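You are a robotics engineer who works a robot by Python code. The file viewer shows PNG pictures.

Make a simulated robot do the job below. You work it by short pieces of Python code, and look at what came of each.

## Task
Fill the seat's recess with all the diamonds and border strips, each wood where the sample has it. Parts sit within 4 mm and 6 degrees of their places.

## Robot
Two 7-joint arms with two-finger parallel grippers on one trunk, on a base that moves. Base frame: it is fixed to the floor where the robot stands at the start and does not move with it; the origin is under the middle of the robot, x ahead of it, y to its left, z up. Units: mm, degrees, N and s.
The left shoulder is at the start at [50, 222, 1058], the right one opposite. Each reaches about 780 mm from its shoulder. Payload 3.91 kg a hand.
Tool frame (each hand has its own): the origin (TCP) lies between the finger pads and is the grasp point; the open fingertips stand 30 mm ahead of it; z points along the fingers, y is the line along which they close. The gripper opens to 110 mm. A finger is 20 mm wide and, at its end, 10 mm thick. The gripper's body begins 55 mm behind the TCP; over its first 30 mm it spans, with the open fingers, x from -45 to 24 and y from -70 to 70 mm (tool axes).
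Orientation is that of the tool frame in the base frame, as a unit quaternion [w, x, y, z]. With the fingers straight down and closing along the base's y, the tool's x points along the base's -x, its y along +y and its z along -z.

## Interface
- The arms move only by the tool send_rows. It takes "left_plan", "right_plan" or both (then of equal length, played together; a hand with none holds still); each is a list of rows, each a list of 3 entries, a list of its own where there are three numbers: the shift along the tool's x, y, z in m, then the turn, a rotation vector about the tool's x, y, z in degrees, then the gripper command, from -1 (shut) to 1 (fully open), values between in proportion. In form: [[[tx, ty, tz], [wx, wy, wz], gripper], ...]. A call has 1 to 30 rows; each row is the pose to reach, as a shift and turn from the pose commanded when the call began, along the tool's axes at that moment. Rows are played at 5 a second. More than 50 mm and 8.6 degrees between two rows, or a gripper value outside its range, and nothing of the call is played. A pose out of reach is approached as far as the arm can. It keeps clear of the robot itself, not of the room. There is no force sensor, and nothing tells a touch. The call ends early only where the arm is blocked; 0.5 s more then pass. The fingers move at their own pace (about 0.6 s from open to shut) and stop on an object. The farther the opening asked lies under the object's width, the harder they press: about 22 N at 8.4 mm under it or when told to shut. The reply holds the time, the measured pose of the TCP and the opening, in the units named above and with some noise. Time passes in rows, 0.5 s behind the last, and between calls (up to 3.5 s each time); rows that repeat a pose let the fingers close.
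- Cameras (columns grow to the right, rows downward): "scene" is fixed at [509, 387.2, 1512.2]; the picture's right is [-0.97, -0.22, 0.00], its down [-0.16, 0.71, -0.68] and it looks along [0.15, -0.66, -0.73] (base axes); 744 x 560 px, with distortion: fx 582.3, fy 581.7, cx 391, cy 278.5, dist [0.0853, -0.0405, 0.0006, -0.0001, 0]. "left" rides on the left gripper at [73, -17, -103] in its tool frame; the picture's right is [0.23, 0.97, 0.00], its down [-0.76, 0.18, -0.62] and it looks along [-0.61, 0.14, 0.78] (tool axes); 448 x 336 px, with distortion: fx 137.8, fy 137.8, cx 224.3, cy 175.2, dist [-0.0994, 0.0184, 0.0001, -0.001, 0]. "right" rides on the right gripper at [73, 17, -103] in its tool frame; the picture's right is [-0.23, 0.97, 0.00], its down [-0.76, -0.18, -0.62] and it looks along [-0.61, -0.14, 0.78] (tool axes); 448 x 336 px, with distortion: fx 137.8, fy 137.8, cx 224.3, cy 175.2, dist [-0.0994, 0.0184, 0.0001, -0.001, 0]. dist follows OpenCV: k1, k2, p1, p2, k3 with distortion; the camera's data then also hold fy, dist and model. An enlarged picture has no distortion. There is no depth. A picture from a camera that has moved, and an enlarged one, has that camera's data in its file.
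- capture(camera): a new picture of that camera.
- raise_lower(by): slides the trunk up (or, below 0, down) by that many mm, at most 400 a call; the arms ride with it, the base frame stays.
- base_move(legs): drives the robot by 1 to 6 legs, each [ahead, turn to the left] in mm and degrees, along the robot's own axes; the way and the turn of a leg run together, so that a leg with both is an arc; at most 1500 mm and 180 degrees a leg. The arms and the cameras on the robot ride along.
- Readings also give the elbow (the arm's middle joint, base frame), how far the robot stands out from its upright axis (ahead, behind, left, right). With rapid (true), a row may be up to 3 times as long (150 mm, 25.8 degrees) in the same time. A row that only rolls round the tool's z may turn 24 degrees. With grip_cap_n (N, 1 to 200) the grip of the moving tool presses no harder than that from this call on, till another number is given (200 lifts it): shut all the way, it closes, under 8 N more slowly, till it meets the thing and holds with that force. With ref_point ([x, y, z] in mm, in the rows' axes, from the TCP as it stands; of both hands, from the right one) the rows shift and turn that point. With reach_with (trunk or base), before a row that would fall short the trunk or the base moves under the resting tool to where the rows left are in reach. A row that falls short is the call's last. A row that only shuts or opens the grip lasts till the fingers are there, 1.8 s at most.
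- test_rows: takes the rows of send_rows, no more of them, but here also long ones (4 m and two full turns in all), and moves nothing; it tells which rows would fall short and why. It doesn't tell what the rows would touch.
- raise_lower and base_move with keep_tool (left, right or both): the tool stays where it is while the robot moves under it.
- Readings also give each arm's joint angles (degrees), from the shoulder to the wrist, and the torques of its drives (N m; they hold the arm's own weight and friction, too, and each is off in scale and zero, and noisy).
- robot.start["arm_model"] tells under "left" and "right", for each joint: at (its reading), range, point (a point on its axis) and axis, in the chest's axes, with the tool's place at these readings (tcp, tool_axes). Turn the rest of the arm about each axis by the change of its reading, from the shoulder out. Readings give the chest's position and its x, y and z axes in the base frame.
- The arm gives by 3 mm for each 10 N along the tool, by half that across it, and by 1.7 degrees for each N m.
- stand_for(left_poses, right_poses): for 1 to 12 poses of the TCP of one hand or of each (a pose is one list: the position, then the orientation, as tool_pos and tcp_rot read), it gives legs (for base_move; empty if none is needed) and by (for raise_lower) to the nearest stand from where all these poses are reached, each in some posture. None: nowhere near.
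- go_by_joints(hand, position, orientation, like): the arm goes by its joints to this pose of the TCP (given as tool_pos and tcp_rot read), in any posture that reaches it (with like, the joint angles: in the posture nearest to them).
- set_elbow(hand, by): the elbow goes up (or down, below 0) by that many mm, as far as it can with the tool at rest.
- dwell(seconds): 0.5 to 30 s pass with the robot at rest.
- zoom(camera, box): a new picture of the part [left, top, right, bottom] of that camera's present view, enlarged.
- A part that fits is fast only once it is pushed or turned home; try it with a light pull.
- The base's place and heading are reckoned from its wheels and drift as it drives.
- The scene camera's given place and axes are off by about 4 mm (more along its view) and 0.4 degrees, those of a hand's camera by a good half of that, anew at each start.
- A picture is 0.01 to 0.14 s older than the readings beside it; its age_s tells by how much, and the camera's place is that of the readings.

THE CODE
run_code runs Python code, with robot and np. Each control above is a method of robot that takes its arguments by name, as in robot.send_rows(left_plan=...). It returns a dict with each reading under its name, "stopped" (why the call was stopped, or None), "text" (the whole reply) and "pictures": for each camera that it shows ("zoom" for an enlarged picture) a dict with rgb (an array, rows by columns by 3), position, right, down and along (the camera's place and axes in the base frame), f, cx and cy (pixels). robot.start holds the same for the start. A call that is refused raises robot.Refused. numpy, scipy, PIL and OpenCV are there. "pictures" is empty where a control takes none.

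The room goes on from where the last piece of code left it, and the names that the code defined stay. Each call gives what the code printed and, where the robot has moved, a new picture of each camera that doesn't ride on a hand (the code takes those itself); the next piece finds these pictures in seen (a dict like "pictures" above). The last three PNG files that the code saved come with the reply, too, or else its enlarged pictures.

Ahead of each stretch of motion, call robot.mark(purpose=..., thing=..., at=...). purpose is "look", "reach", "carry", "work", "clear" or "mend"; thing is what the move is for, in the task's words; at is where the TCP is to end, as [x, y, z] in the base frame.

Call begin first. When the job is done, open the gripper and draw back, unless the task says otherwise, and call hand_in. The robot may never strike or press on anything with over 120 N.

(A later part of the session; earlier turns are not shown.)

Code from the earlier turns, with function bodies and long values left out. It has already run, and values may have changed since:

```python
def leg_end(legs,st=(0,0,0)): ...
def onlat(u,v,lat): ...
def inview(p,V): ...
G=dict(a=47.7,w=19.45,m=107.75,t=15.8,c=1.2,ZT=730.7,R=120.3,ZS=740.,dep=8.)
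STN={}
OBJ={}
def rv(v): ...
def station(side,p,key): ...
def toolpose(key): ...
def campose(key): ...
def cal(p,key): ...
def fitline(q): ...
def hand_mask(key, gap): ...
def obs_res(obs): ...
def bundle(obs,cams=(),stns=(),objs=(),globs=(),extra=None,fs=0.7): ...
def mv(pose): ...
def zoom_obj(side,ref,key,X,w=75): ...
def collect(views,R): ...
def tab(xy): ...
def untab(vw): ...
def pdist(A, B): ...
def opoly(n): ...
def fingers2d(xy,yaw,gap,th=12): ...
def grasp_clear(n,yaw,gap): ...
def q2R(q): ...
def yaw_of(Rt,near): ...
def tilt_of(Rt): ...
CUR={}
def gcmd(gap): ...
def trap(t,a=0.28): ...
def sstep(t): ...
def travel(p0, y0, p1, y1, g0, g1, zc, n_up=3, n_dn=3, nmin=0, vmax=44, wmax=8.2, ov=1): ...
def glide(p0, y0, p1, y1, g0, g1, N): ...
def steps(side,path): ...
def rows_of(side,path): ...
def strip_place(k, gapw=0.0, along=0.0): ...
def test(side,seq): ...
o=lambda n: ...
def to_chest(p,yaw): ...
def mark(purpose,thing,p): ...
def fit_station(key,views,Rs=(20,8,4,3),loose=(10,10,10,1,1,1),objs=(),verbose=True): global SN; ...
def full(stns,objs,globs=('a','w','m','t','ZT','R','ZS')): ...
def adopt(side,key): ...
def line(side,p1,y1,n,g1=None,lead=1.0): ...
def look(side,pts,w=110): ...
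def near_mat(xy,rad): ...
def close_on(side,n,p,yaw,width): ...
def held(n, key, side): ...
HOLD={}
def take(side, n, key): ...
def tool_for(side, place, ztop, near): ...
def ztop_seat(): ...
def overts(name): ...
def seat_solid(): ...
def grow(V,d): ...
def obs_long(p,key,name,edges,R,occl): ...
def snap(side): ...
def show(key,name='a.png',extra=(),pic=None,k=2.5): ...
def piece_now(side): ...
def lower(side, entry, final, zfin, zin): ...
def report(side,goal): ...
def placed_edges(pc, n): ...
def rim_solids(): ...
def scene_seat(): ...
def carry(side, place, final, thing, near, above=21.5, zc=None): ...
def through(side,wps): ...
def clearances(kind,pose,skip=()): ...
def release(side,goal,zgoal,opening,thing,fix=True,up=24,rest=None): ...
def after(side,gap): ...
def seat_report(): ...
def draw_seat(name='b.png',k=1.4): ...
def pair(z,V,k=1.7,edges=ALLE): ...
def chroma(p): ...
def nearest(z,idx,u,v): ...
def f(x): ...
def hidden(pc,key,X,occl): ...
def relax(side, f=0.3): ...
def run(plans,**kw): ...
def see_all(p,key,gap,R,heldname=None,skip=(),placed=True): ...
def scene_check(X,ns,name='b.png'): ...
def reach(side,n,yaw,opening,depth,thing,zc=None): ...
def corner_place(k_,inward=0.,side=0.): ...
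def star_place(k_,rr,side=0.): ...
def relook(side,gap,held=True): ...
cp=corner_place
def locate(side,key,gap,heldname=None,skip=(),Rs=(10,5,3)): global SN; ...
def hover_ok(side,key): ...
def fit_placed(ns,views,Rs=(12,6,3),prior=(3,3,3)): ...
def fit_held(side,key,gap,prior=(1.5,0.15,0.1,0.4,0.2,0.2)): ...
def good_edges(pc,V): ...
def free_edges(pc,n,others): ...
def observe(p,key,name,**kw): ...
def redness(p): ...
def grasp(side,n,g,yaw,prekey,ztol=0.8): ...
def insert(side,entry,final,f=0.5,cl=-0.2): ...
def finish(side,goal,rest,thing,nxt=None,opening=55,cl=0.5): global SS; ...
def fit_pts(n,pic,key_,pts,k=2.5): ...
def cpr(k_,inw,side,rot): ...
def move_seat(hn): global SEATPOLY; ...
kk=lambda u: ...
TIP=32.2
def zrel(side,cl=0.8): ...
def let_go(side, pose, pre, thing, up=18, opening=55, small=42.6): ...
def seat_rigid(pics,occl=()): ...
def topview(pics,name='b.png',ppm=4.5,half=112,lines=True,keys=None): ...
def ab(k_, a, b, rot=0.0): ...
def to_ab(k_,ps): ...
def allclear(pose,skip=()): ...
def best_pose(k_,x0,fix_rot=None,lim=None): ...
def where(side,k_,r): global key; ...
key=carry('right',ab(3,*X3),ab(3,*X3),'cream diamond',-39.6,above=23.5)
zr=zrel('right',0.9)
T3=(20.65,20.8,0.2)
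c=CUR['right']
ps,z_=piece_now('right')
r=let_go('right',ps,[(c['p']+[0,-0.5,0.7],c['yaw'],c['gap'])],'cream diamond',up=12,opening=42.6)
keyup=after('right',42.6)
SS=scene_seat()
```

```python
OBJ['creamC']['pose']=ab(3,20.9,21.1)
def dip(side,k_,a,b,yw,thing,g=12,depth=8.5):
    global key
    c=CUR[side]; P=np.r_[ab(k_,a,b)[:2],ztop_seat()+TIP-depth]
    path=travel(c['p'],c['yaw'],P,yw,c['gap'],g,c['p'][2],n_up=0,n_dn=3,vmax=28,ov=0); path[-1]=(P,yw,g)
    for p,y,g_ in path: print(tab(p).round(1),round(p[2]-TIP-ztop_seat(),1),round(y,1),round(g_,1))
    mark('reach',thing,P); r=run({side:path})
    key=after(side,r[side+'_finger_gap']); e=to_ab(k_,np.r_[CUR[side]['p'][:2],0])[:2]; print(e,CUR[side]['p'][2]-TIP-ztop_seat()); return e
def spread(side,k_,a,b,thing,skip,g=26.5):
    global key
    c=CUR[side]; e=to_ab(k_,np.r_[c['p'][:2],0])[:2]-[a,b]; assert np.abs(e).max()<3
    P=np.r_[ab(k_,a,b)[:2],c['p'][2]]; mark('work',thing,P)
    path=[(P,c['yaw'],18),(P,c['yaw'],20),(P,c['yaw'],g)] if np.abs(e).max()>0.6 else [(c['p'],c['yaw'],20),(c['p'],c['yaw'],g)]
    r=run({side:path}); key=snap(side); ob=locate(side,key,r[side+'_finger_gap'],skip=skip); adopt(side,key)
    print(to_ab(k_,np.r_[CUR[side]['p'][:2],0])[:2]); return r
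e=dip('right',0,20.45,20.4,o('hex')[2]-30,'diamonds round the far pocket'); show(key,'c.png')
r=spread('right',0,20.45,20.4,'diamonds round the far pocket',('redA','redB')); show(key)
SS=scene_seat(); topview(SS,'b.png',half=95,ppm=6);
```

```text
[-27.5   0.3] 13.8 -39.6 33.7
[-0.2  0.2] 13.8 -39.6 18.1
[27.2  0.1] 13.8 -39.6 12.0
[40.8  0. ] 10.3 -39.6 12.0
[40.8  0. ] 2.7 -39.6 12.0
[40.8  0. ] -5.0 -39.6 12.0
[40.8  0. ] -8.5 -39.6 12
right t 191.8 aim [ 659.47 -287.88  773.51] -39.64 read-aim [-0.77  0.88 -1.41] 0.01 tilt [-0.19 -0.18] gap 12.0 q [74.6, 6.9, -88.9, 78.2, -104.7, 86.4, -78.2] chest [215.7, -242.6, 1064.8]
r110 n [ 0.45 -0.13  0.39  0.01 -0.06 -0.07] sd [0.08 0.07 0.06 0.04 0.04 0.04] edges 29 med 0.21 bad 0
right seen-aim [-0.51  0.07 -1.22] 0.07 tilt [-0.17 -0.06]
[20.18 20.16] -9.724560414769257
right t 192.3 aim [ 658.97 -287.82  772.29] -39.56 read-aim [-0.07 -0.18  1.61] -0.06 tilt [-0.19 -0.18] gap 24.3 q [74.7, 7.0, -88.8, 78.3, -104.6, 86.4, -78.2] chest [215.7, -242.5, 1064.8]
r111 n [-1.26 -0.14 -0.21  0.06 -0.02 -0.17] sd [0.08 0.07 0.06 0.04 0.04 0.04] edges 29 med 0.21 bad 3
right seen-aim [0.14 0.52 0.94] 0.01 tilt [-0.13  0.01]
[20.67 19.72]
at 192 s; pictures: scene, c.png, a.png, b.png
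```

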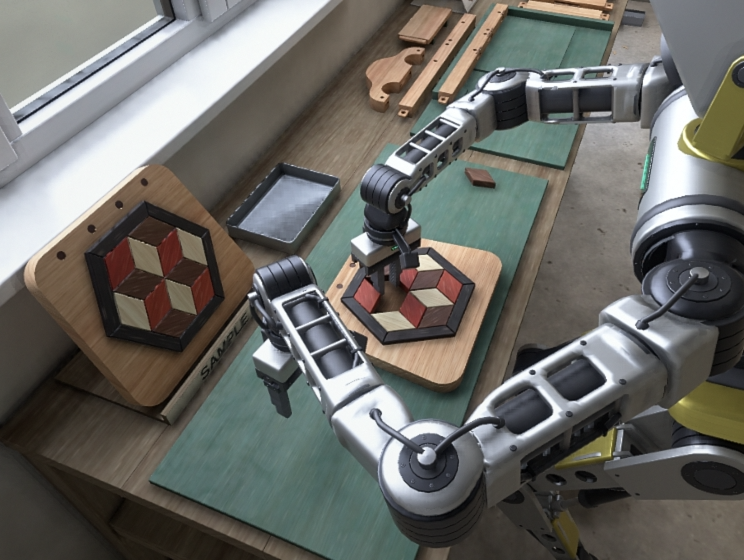

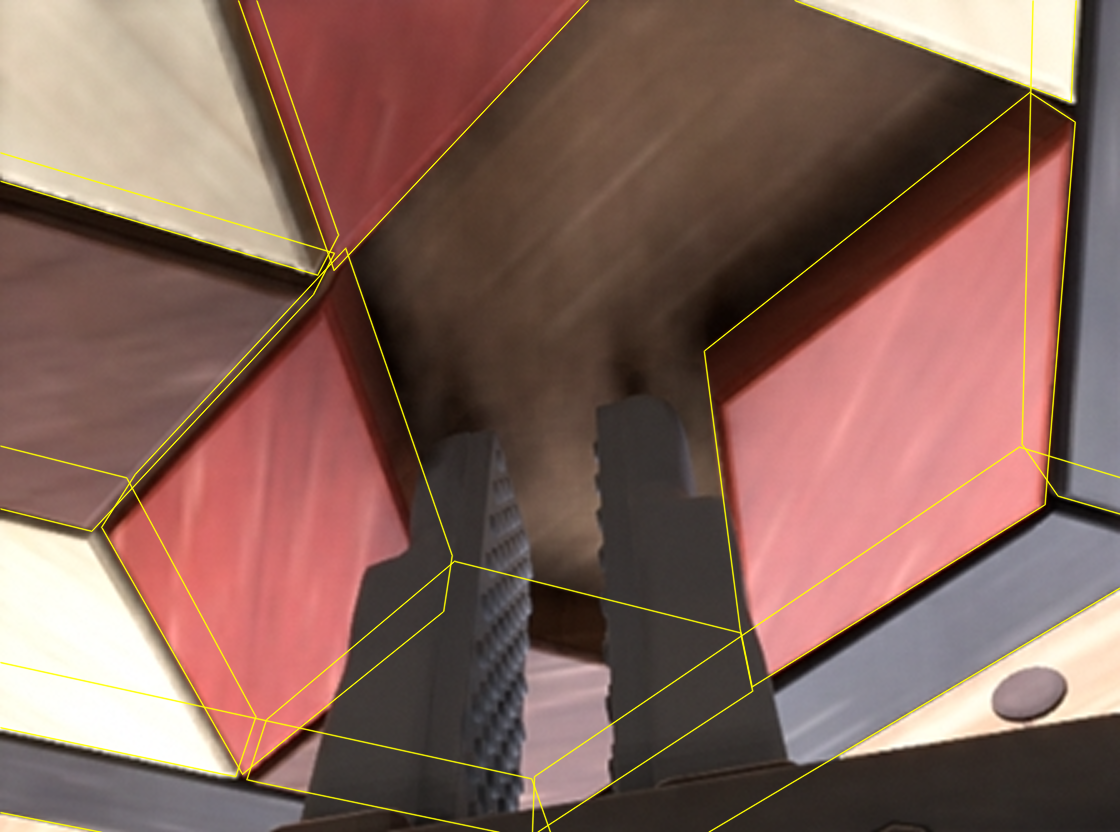

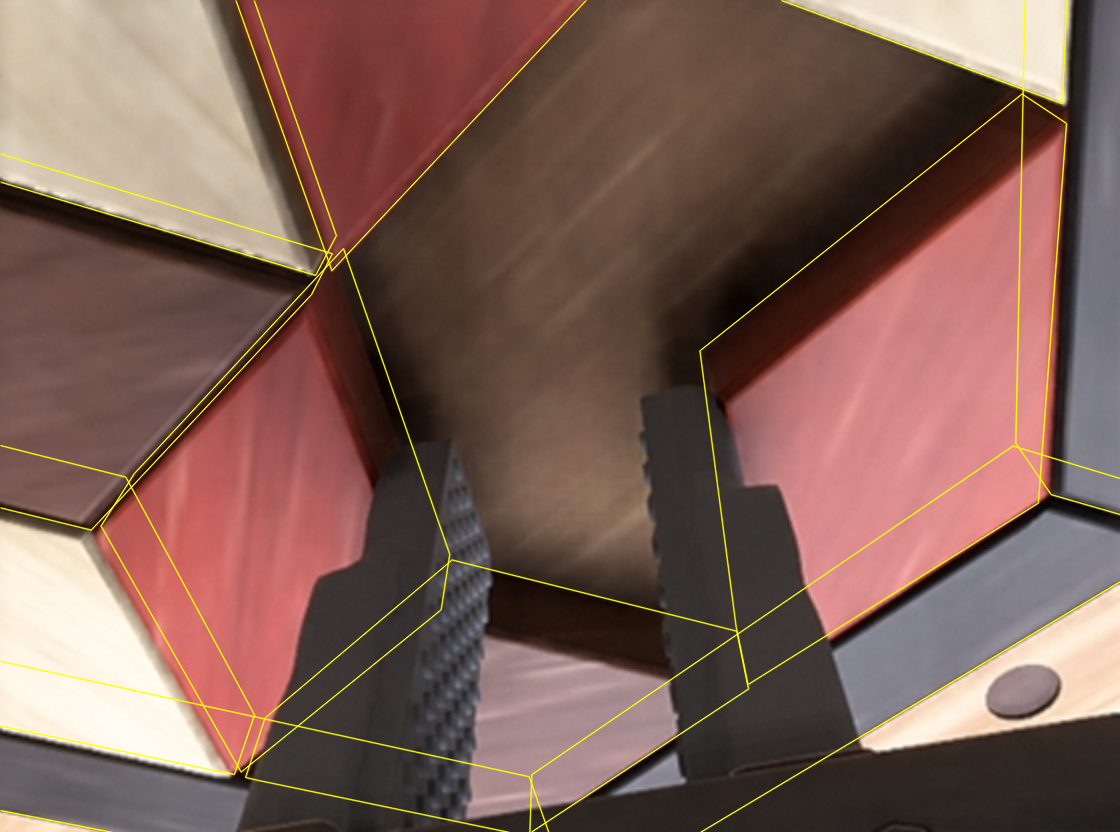

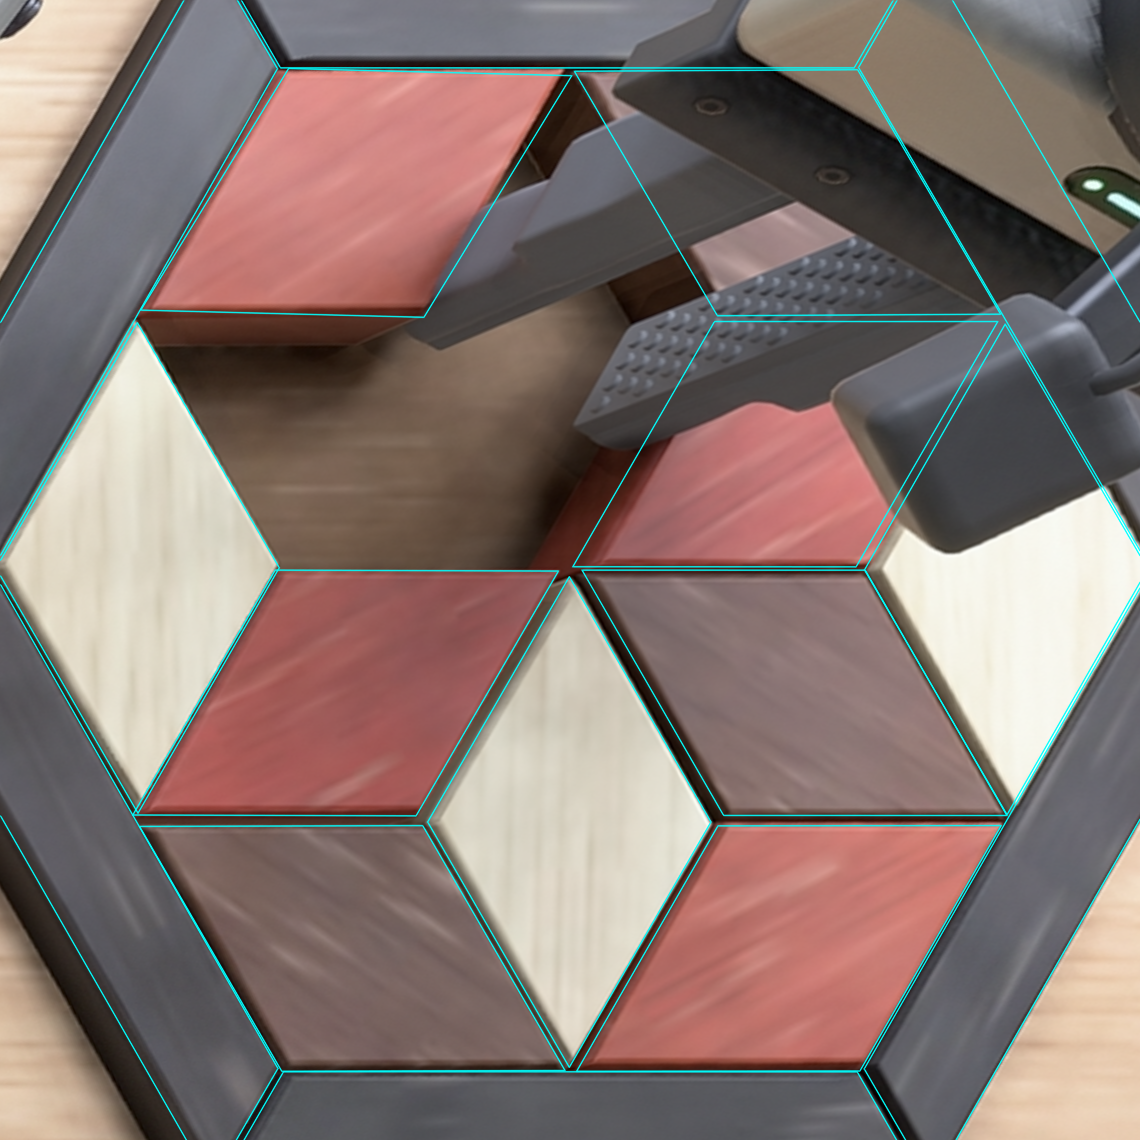

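```python
OBJ['redB']['pose']=cp(0,0.3,0); OBJ['redA']['pose']=ab(5,20.4,22.2)
def out_and_reach(side,n,yaw,thing,opening=55,zc=799):
    c=CUR[side]; p0=c['p'].copy(); y0=c['yaw']; g=np.r_[o(n)[:2],G['ZT']+TIP-6.0]
    assert grasp_clear(n,yaw,opening)[0]>6
    path=[(p0,y0,16),(p0+[0,0,5],y0,16),(p0+[0,0,16],y0,16)]
    path+=travel(p0+[0,0,16],y0,g,yaw,16,opening,zc,n_up=2,n_dn=4,ov=1); path[-1]=(g,yaw,opening)
    print(steps(side,path)); mark('reach',thing,g); r=run({side:path})
    key=snap(side); ob=locate(side,key,opening); adopt(side,key); return key,g
gB=np.r_[o('creamB')[:2],758]; ywB=o('creamB')[2]+30
test('right',[(CUR['right']['p'],799,-39.6),(gB,799,ywB),(gB,758,ywB),(gB,812,ywB),(ab(0,20.5,20.5),812,-159.6),(ab(0,20.5,20.5),782,-159.6),(ab(1,20.5,20.5),795,-159.6),(ab(1,20.5,20.5),773,-159.6),(ab(1,20.5,20.5),773,-99.6)])
```

```text
right every row is in reach
at 192 s; pictures: scene
```

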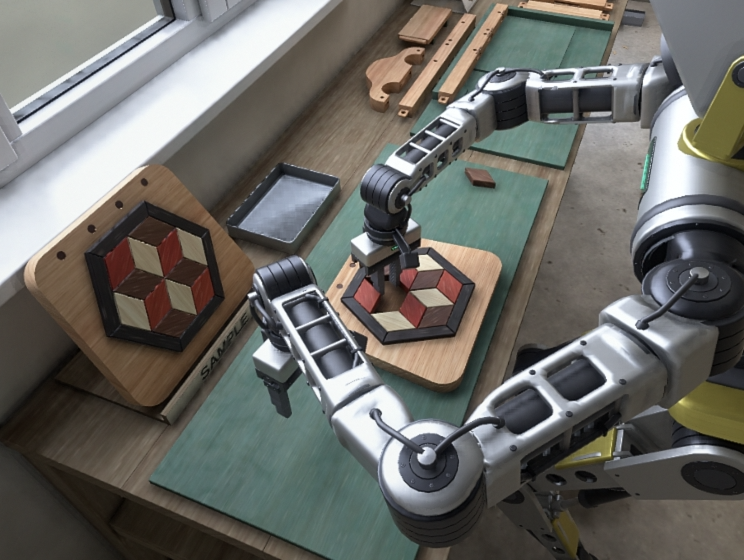

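```python
keyR,gR=out_and_reach('right','creamB',ywB,'cream diamond'); show(keyR)
SS=scene_seat(); SS2=scene_seat(); ob=seat_rigid(SS)
ob=fit_placed(['redA','redB','brownD','redD','creamA'],[(p,'scene',None) for p in SS+SS2],Rs=(5,3),prior=(0.5,0.5,1))
x=best_pose(0,(21,21,0)); print('pocket 0',x,clearances('d',ab(0,*x)))
topview(SS,'b.png',half=95,ppm=6);
```

```text
(18, np.float64(40.8), np.float64(3.9))
right t 196.6 aim [ 733.7  -615.39  758.16] -71.99 read-aim [ 0.2  -0.81  0.94] 0.06 tilt [ 0.28 -0.2 ] gap 54.3 q [74.5, 33.4, -83.4, 55.0, -99.8, 80.8, -95.7] chest [215.7, -242.7, 1064.8]
r112 n [ 1.1   0.14  0.32  0.02 -0.13 -0.1 ] sd [0.09 0.2  0.31 0.14 0.08 0.05] edges 14 med 0.43 bad 0
right seen-aim [ 0.55 -0.07  1.89] -0.04 tilt [ 0.34 -0.22]
seat moved [-0.06 -0.1  -0.01] edges 14 med 0.28
redA moved (own axes) [-0.21  0.36] -0.03 sd [0.39 0.32 0.21] edges 8 med 0.12
redB moved (own axes) [0.67 0.19] -0.51 sd [0.04 0.13 0.27] edges 18 med 0.12
brownD moved (own axes) [0.01 0.01] 0.05 sd [0.47 0.19 0.27] edges 8 med 0.12
redD moved (own axes) [0.04 0.06] 0.32 sd [0.1  0.49 0.18] edges 8 med 0.12
creamA moved (own axes) [-0.02  0.03] 0.02 sd [0.47 0.19 0.25] edges 6 med 0.12
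pocket 0 [20.62 20.74  0.36] {'redA': 1.29, 'redB': 1.32, 'creamC': 1.19, 'brownB': 1.71, 'brownD': 1.2, 'redD': 2.31, 's1': 1.45}
at 197 s; pictures: scene, a.png, b.png
```

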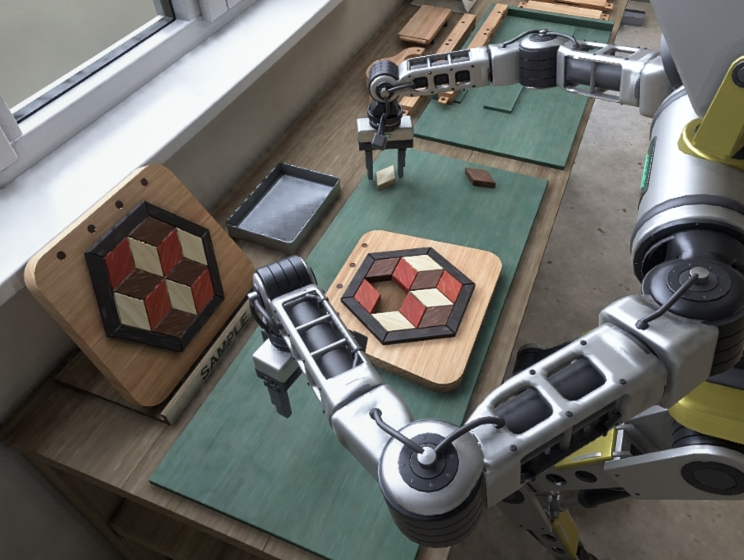

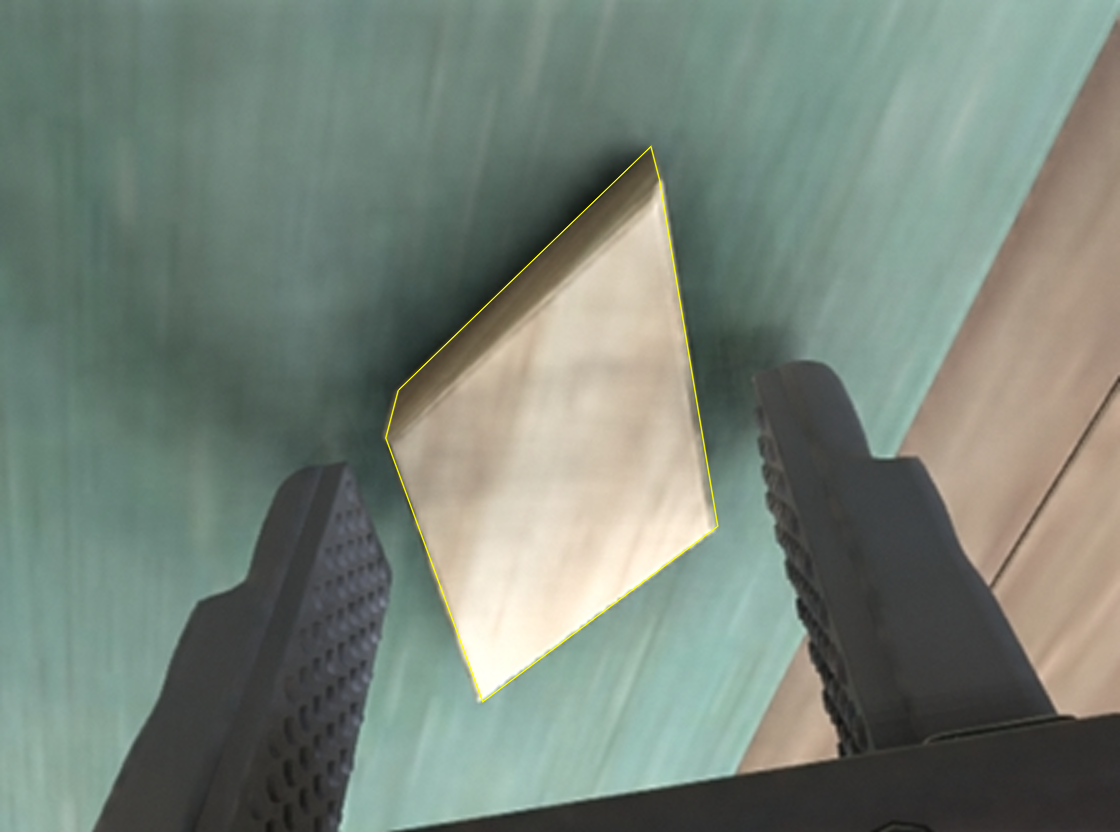

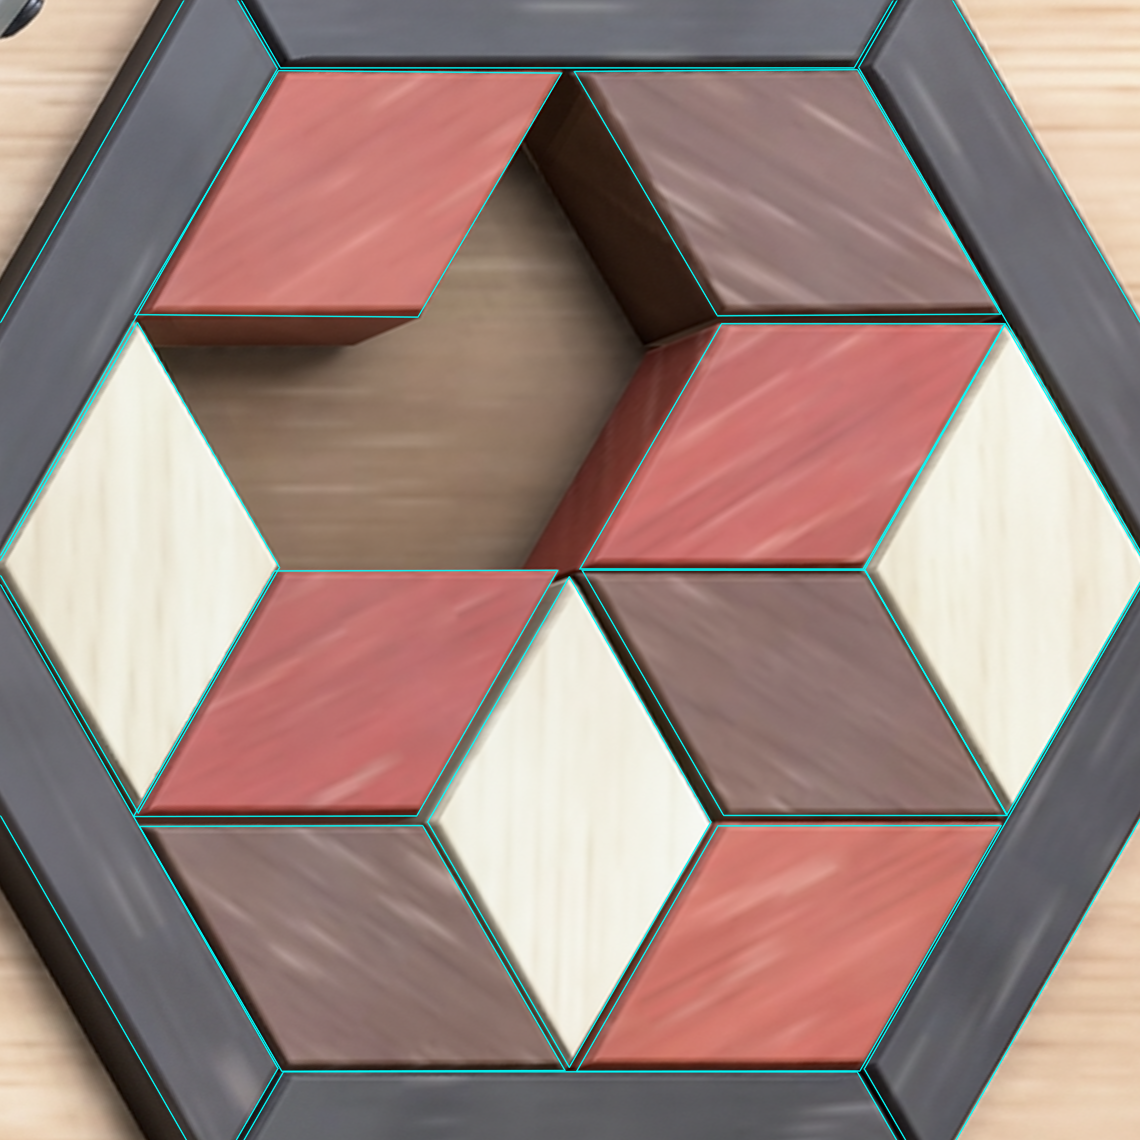

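```python
X0=best_pose(0,(21,21,0),fix_rot=0.1); print(X0,clearances('d',ab(0,*X0)))
key,gap=grasp('right','creamB',gR,ywB,keyR,ztol=0.9); print(HOLD['right'],gap); show(key,'b.png',extra=['H'])
relax('right',0.7)
key=carry('right',ab(0,*X0),ab(0,*X0),'cream diamond',-159.6,above=23.5)
ps,z_=piece_now('right'); print(to_ab(0,ps),z_-ztop_seat(),clearances('d',ps),hover_ok('right',key)); show(key,extra=['H'])
```

```text
[21.07 20.09  0.1 ] {'redA': 1.9, 'redB': 1.03, 'creamC': 1.03, 'brownB': 2.32, 'brownD': 1.69, 'redD': 1.5, 's1': 1.64}
right t 197.5 aim [ 733.7  -615.39  758.16] -71.99 read-aim [-0.   -0.11 -0.16] 0.06 tilt [-0.13 -0.19] gap 40.5 q [74.4, 33.0, -83.4, 54.2, -99.5, 81.1, -96.2] chest [215.6, -242.5, 1064.8]
r113 n [ 1.11 -0.08  1.43 -0.01  0.01 -0.05] sd [0.49 0.6  0.6  0.14 0.13 0.13] edges 6 med 0.13 bad 0
right seen-aim [0.96 0.56 0.32] -0.03 tilt [-0.28  0.01]
held creamB [ -0.28   0.   150.   -26.52   0.     0.  ] 0.96
in hand [ 0.89 -0.1  -0.06 -0.03 -0.04 -0.03] sd [0.13 0.05 0.08 0.23 0.19 0.2 ] edges 12 med 0.06
{'n': 'creamB', 'pose': array([  0.61,   0.15, 150.  , -26.55,   0.  ,   0.  ])} 40.5
(19, np.float64(29.8), np.float64(7.8))
right t 201.6 aim [ 659.29 -287.88  799.86] -159.55 read-aim [-1.89 -1.42 -1.26] 0.06 tilt [-0.02  0.11] gap 40.5 q [73.3, 7.6, -82.2, 80.8, -107.1, 92.4, 41.8] chest [215.7, -242.7, 1064.8]
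r114 n [ 1.39 -0.6  -0.27  0.13 -0.08 -0.11] sd [0.13 0.16 0.09 0.06 0.09 0.04] edges 19 med 0.34 bad 0
in hand [ 0.15 -0.19 -0.01  0.08 -0.03 -0.03] sd [0.13 0.06 0.08 0.23 0.19 0.2 ] edges 12 med 0.14
right seen-aim [-0.35 -1.91 -0.21] 0.0 tilt [0.12 0.31]
[19.53 21.64  0.1 ] 23.29082909287672 {'redA': 0.35, 'redB': 2.57, 'creamC': 1.92, 'brownB': 0.77, 'brownD': 0.15, 'redD': 3.05, 's1': 1.64} True
at 202 s; pictures: scene, b.png, a.png
```

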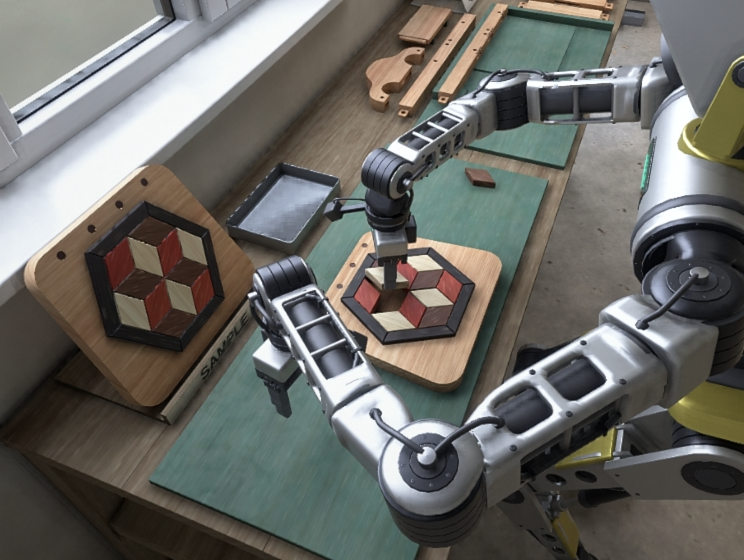

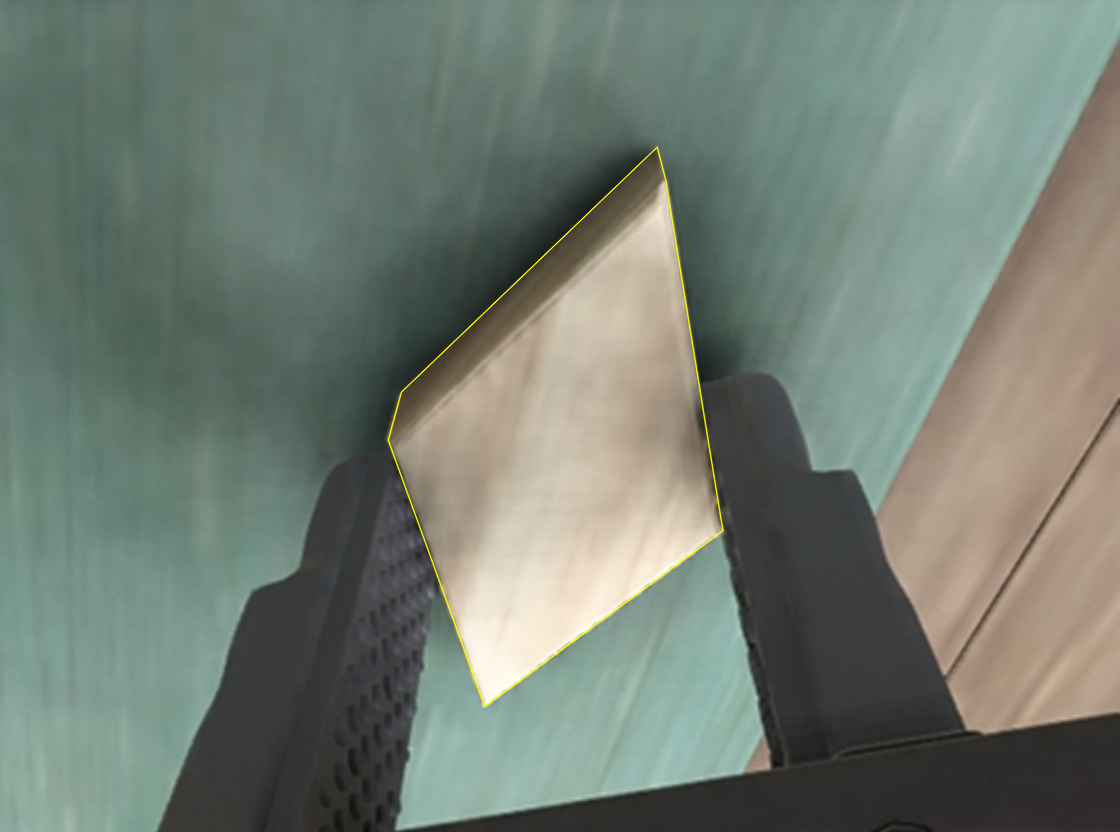

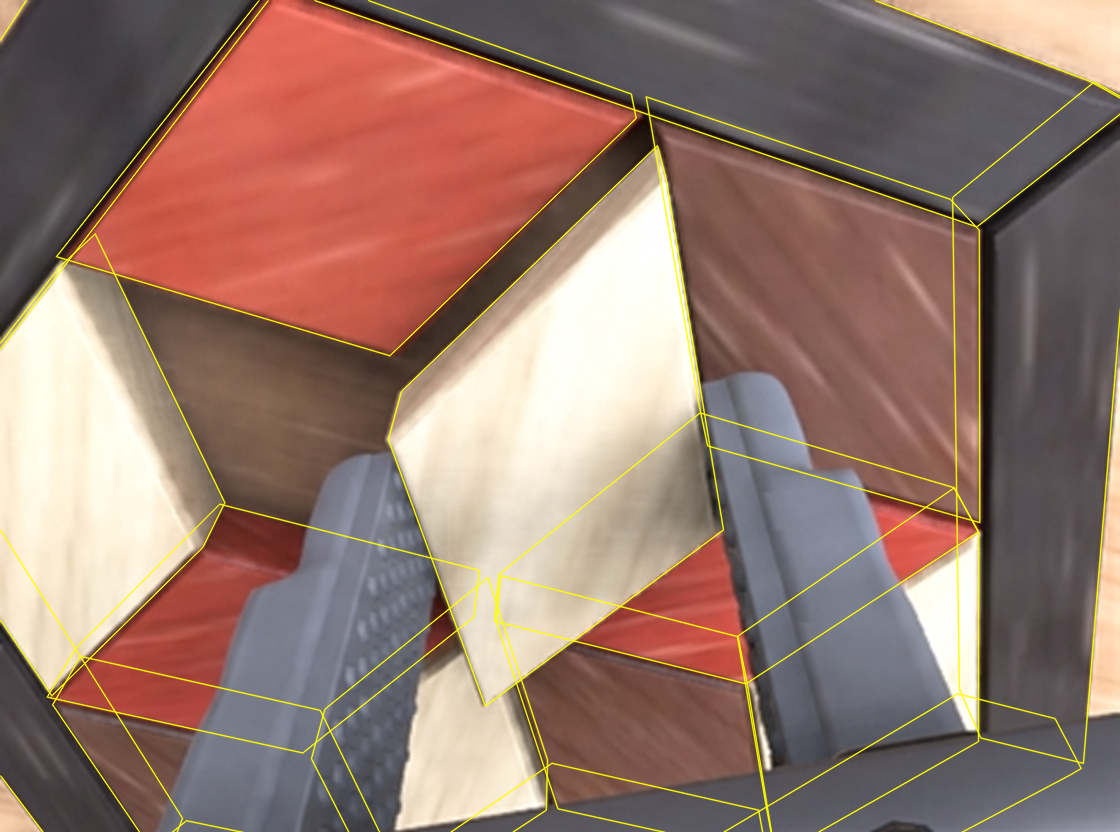

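```python
HOLD['right']['pose'][[0,1,3]]=[0.68,0.08,-26.5]
T0=(20.65,20.55,0.2); print(clearances('d',ab(0,*T0)))
relax('right',0.2)
r=through('right',[(ab(0,*T0),21),(ab(0,*T0),18.0)])
ps,dz=where('right',0,r); show(key,extra=['H'])
```

```text
{'redA': 1.42, 'redB': 1.39, 'creamC': 0.9, 'brownB': 1.84, 'brownD': 1.29, 'redD': 2.02, 's1': 1.6}
right t 202.3 aim [ 659.15 -288.34  794.31] -159.45 read-aim [-2.25  0.04  0.09] 0.07 tilt [ 0.17 -0.32] gap 40.5 q [73.0, 7.2, -82.7, 80.4, -107.7, 92.1, 41.9] chest [215.7, -242.7, 1064.8]
r115 n [ 1.1  -1.57  0.24  0.07 -0.11 -0.06] sd [0.12 0.15 0.09 0.06 0.09 0.04] edges 19 med 0.28 bad 0
in hand [ 0.24 -0.1  -0.1   0.39  0.01  0.01] sd [0.13 0.06 0.08 0.23 0.19 0.2 ] edges 12 med 0.17
right seen-aim [-0.25 -0.57  0.41] -0.07 tilt [ 0.24 -0.18]
a,b,turn [20.06 21.12  0.13] dz 18.41 finger 12.71 {'redA': 0.87, 'redB': 2.02, 'creamC': 1.42, 'brownB': 1.29, 'brownD': 0.69, 'redD': 2.54, 's1': 1.63}
at 202 s; pictures: scene, a.png
```

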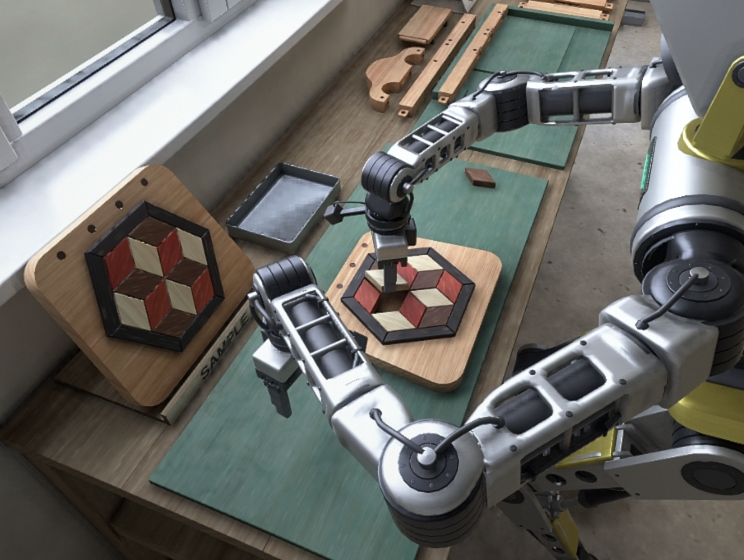

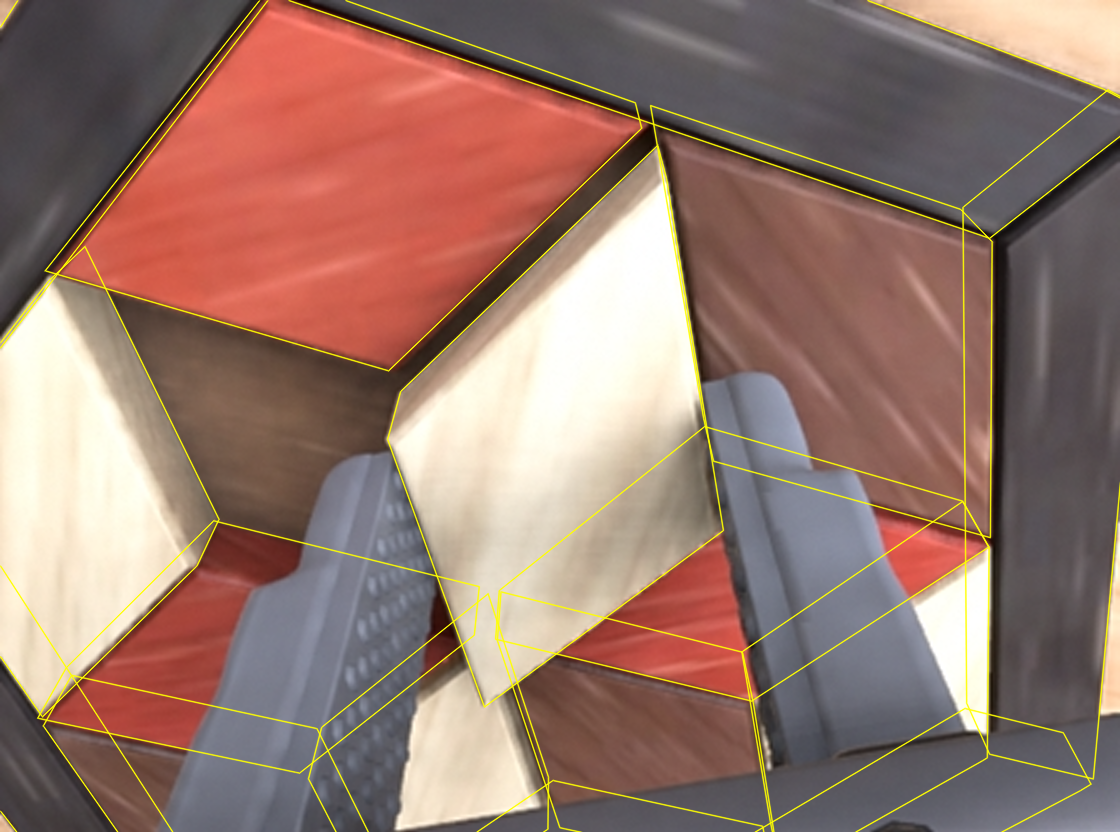

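```python
zr=zrel('right',1.0); T0=(20.5,20.7,0.1)
r=through('right',[(ab(0,*T0),17.3),(ab(0,*T0),14.5),(ab(0,*T0),11),(ab(0,20.4,20.9,0.1),zr+1.2),(ab(0,20.3,21.1,0.1),zr)])
ps,dz=where('right',0,r)
```

```text
right t 203.5 aim [ 659.26 -288.89  783.01] -159.55 read-aim [-1.86  2.19 -0.81] 0.17 tilt [-0.41 -0.31] gap 40.5 q [72.0, 6.8, -83.5, 79.2, -108.2, 91.1, 41.4] chest [215.7, -242.7, 1064.8]
r116 n [ 0.69 -0.85  0.23  0.04 -0.09 -0.07] sd [0.09 0.13 0.08 0.05 0.08 0.03] edges 20 med 0.4 bad 0
in hand [ 0.59 -0.09 -0.06  0.78  0.05  0.04] sd [0.13 0.05 0.08 0.22 0.19 0.2 ] edges 12 med 0.17
right seen-aim [-0.78  0.95 -0.6 ] 0.03 tilt [-0.24 -0.29]
a,b,turn [20.36 20.02  0.13] dz 6.09 finger 0.4 {'redA': 1.17, 'redB': 1.73, 'creamC': 0.32, 'brownB': 1.59, 'brownD': 1.79, 'redD': 1.44, 's1': 2.42}
at 204 s; pictures: scene, a.png
```

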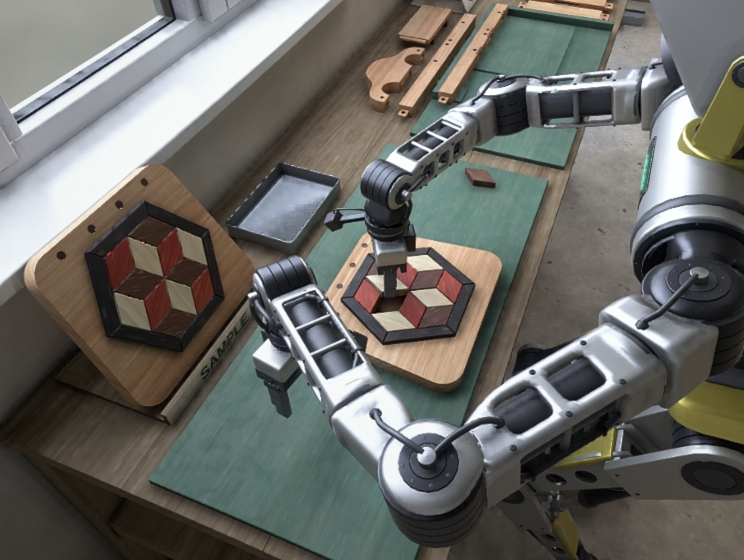

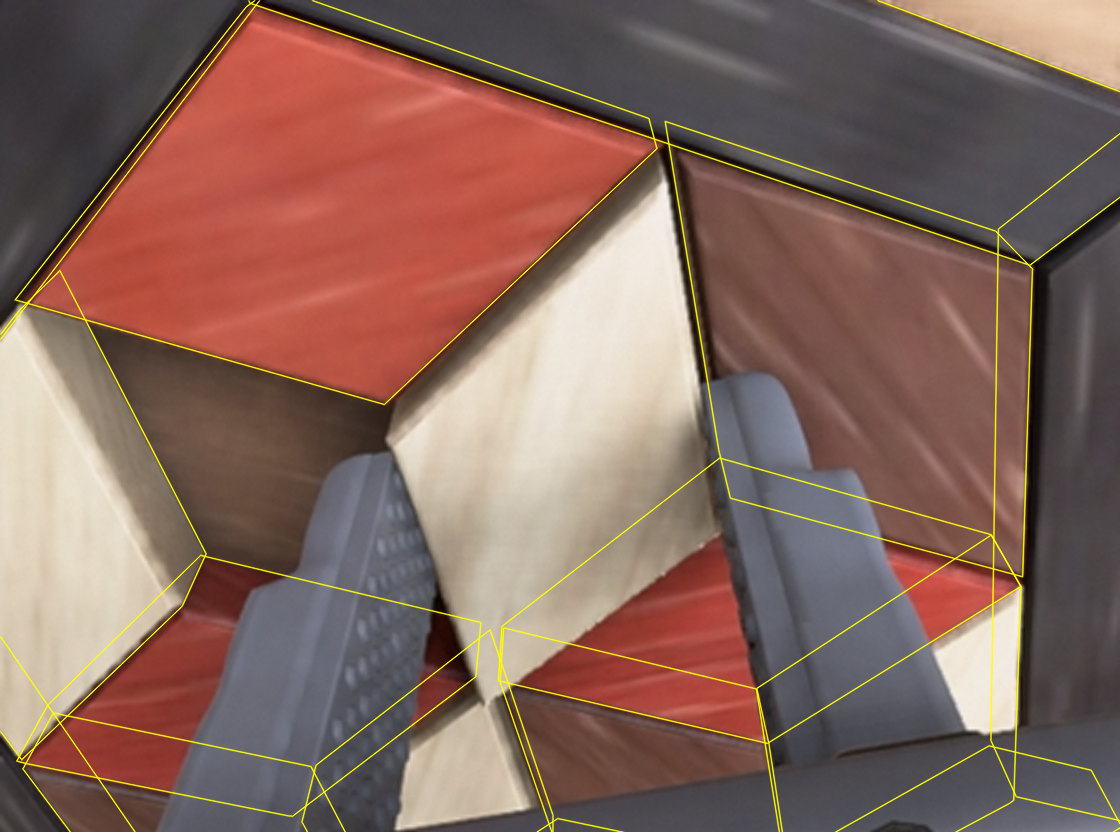

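```python
c=CUR['right']; zr=zrel('right',0.9)
pre=[tool_for('right',ab(0,20.5,21.2),ztop_seat()+zr,c['yaw'])+(c['gap'],)]
r=let_go('right',ab(0,20.5,20.8),pre,'cream diamond',up=12,opening=42.6)
keyup=after('right',42.6)
SS=scene_seat()
ob=fit_placed(['creamB'],[(p,'scene',None) for p in SS]+[(STN[keyup]['mid'],keyup,42.6)],Rs=(6,3),prior=(1,1,1))
print(to_ab(0,o('creamB'))); show(keyup); topview(SS,'b.png',half=95,ppm=6)
x=best_pose(1,(21,21,0)); print('pocket 1',x,clearances('d',ab(1,*x)))
```

```text
right t 204.8 aim [ 659.57 -288.88  794.91] -159.65 read-aim [-0.47  0.18 -0.21] 0.27 tilt [0.09 0.13] gap 42.7 q [72.9, 7.4, -82.6, 80.2, -107.5, 91.8, 41.6] chest [215.6, -242.7, 1064.8]
r117 n [ 0.14 -0.42 -0.05 -0.07 -0.03 -0.1 ] sd [0.12 0.16 0.09 0.06 0.09 0.04] edges 20 med 0.34 bad 2
right seen-aim [ 0.21  0.06 -0.48] 0.13 tilt [0.18 0.17]
creamB moved (own axes) [ 0.26 -0.44] 0.37 sd [0.94 0.36 0.32] edges 5 med 0.21
[20.25 21.31  0.37]
pocket 1 [20.45 20.99  0.13] {'redA': 1.89, 'redB': 0.68, 'creamA': 0.84, 'creamB': 0.83, 'creamC': 1.75, 'brownB': 1.66, 'redD': 0.68, 's2': 1.37}
at 205 s; pictures: scene, a.png, b.png
```

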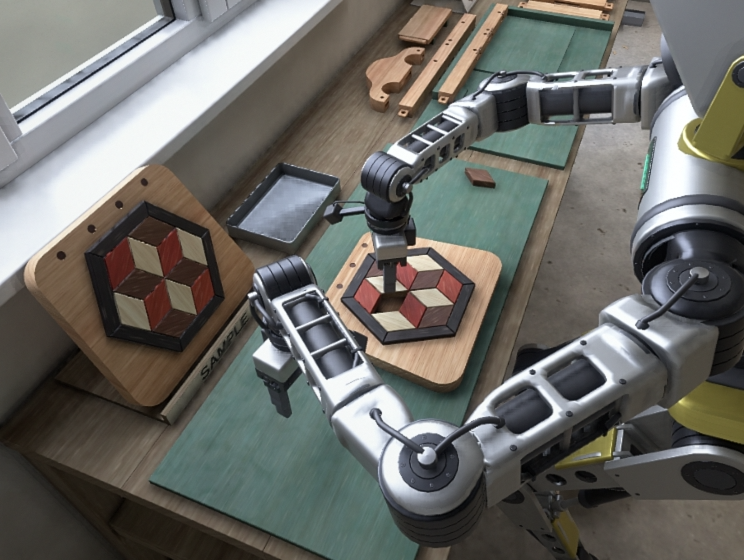

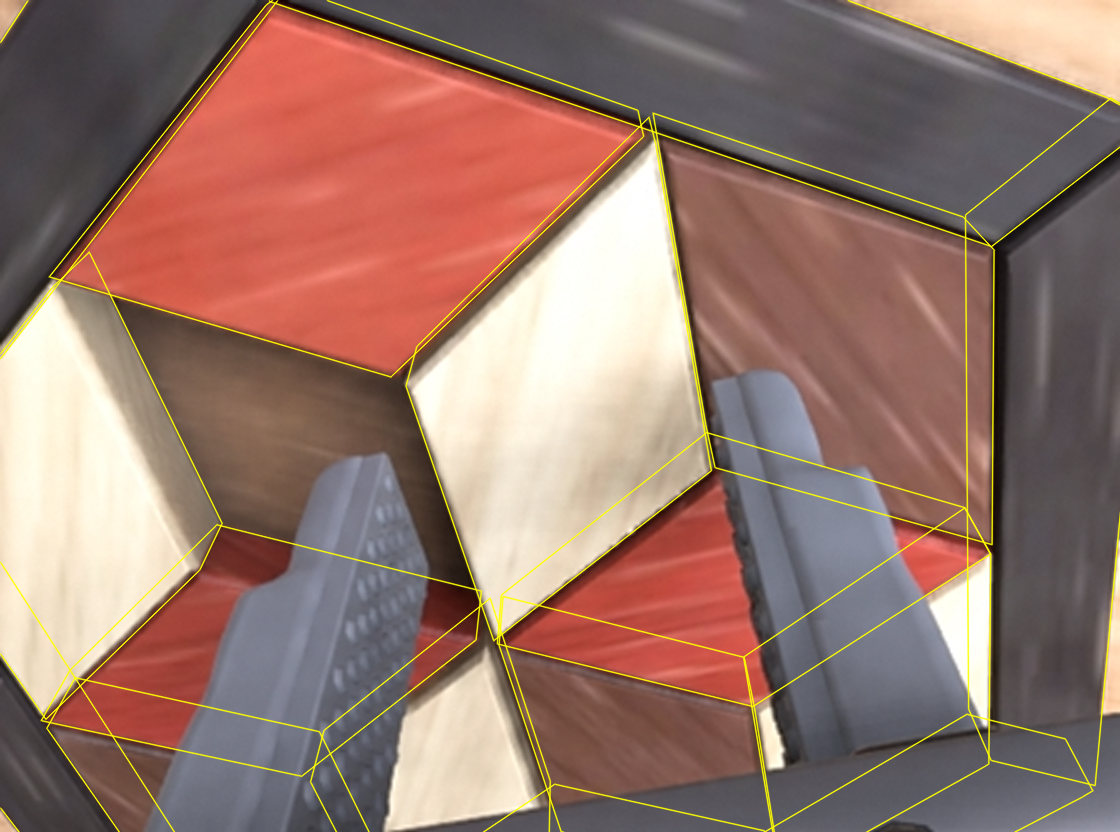

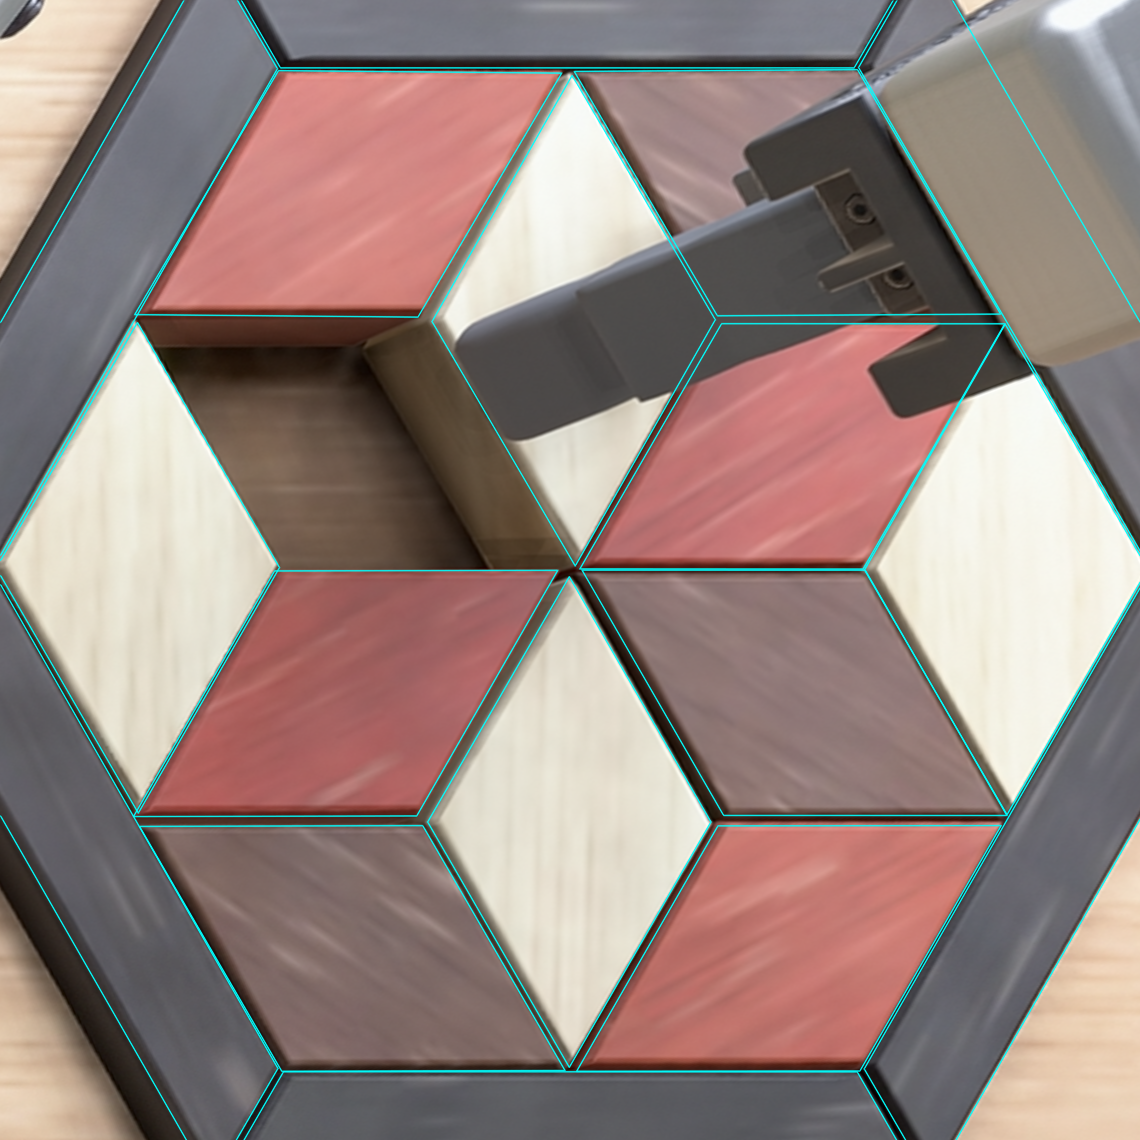

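```python
e=dip('right',1,20.45,20.8,o('hex')[2]-150,'diamonds round the last pocket'); show(key,'c.png')
r=spread('right',1,20.45,20.8,'diamonds round the last pocket',('creamA','creamB')); show(key)
```

```text
[35.6  9.4] 12.4 -159.6 28.4
[26.5 25.5] 12.4 -159.6 12.2
[20.8 35.6] 9.2 -159.7 12.0
[20.8 35.6] 2.0 -159.7 12.0
[20.8 35.6] -5.2 -159.7 12.0
[20.8 35.6] -8.5 -159.7 12
right t 206.3 aim [ 645.61 -249.55  773.51] -159.65 read-aim [-1.31  0.95 -0.01] 0.16 tilt [-0.34 -0.06] gap 12.0 q [71.0, 1.4, -84.7, 76.7, -109.1, 90.2, 44.6] chest [215.7, -242.6, 1064.8]
r118 n [ 0.66 -1.98  0.45 -0.1  -0.28 -0.15] sd [0.08 0.12 0.11 0.06 0.08 0.04] edges 23 med 0.47 bad 0
right seen-aim [ 1.07 -0.59  0.26] 0.08 tilt [-0.14  0.06]
[19.52 21.96] -8.236530835761869
right t 207.1 aim [ 645.61 -249.55  773.77] -159.57 read-aim [-1.81  0.25 -0.17] 0.19 tilt [-0.36  0.05] gap 23.6 q [70.9, 1.5, -84.8, 77.1, -109.1, 90.2, 44.8] chest [215.6, -242.6, 1064.8]
r119 n [ 1.57  1.83  0.08 -0.07 -0.25 -0.11] sd [0.07 0.1  0.1  0.05 0.09 0.05] edges 24 med 0.39 bad 3
right seen-aim [-0.38 -0.32 -0.19] 0.12 tilt [-0.16  0.07]
[20.29 20.48]
at 207 s; pictures: scene, c.png, a.png
```

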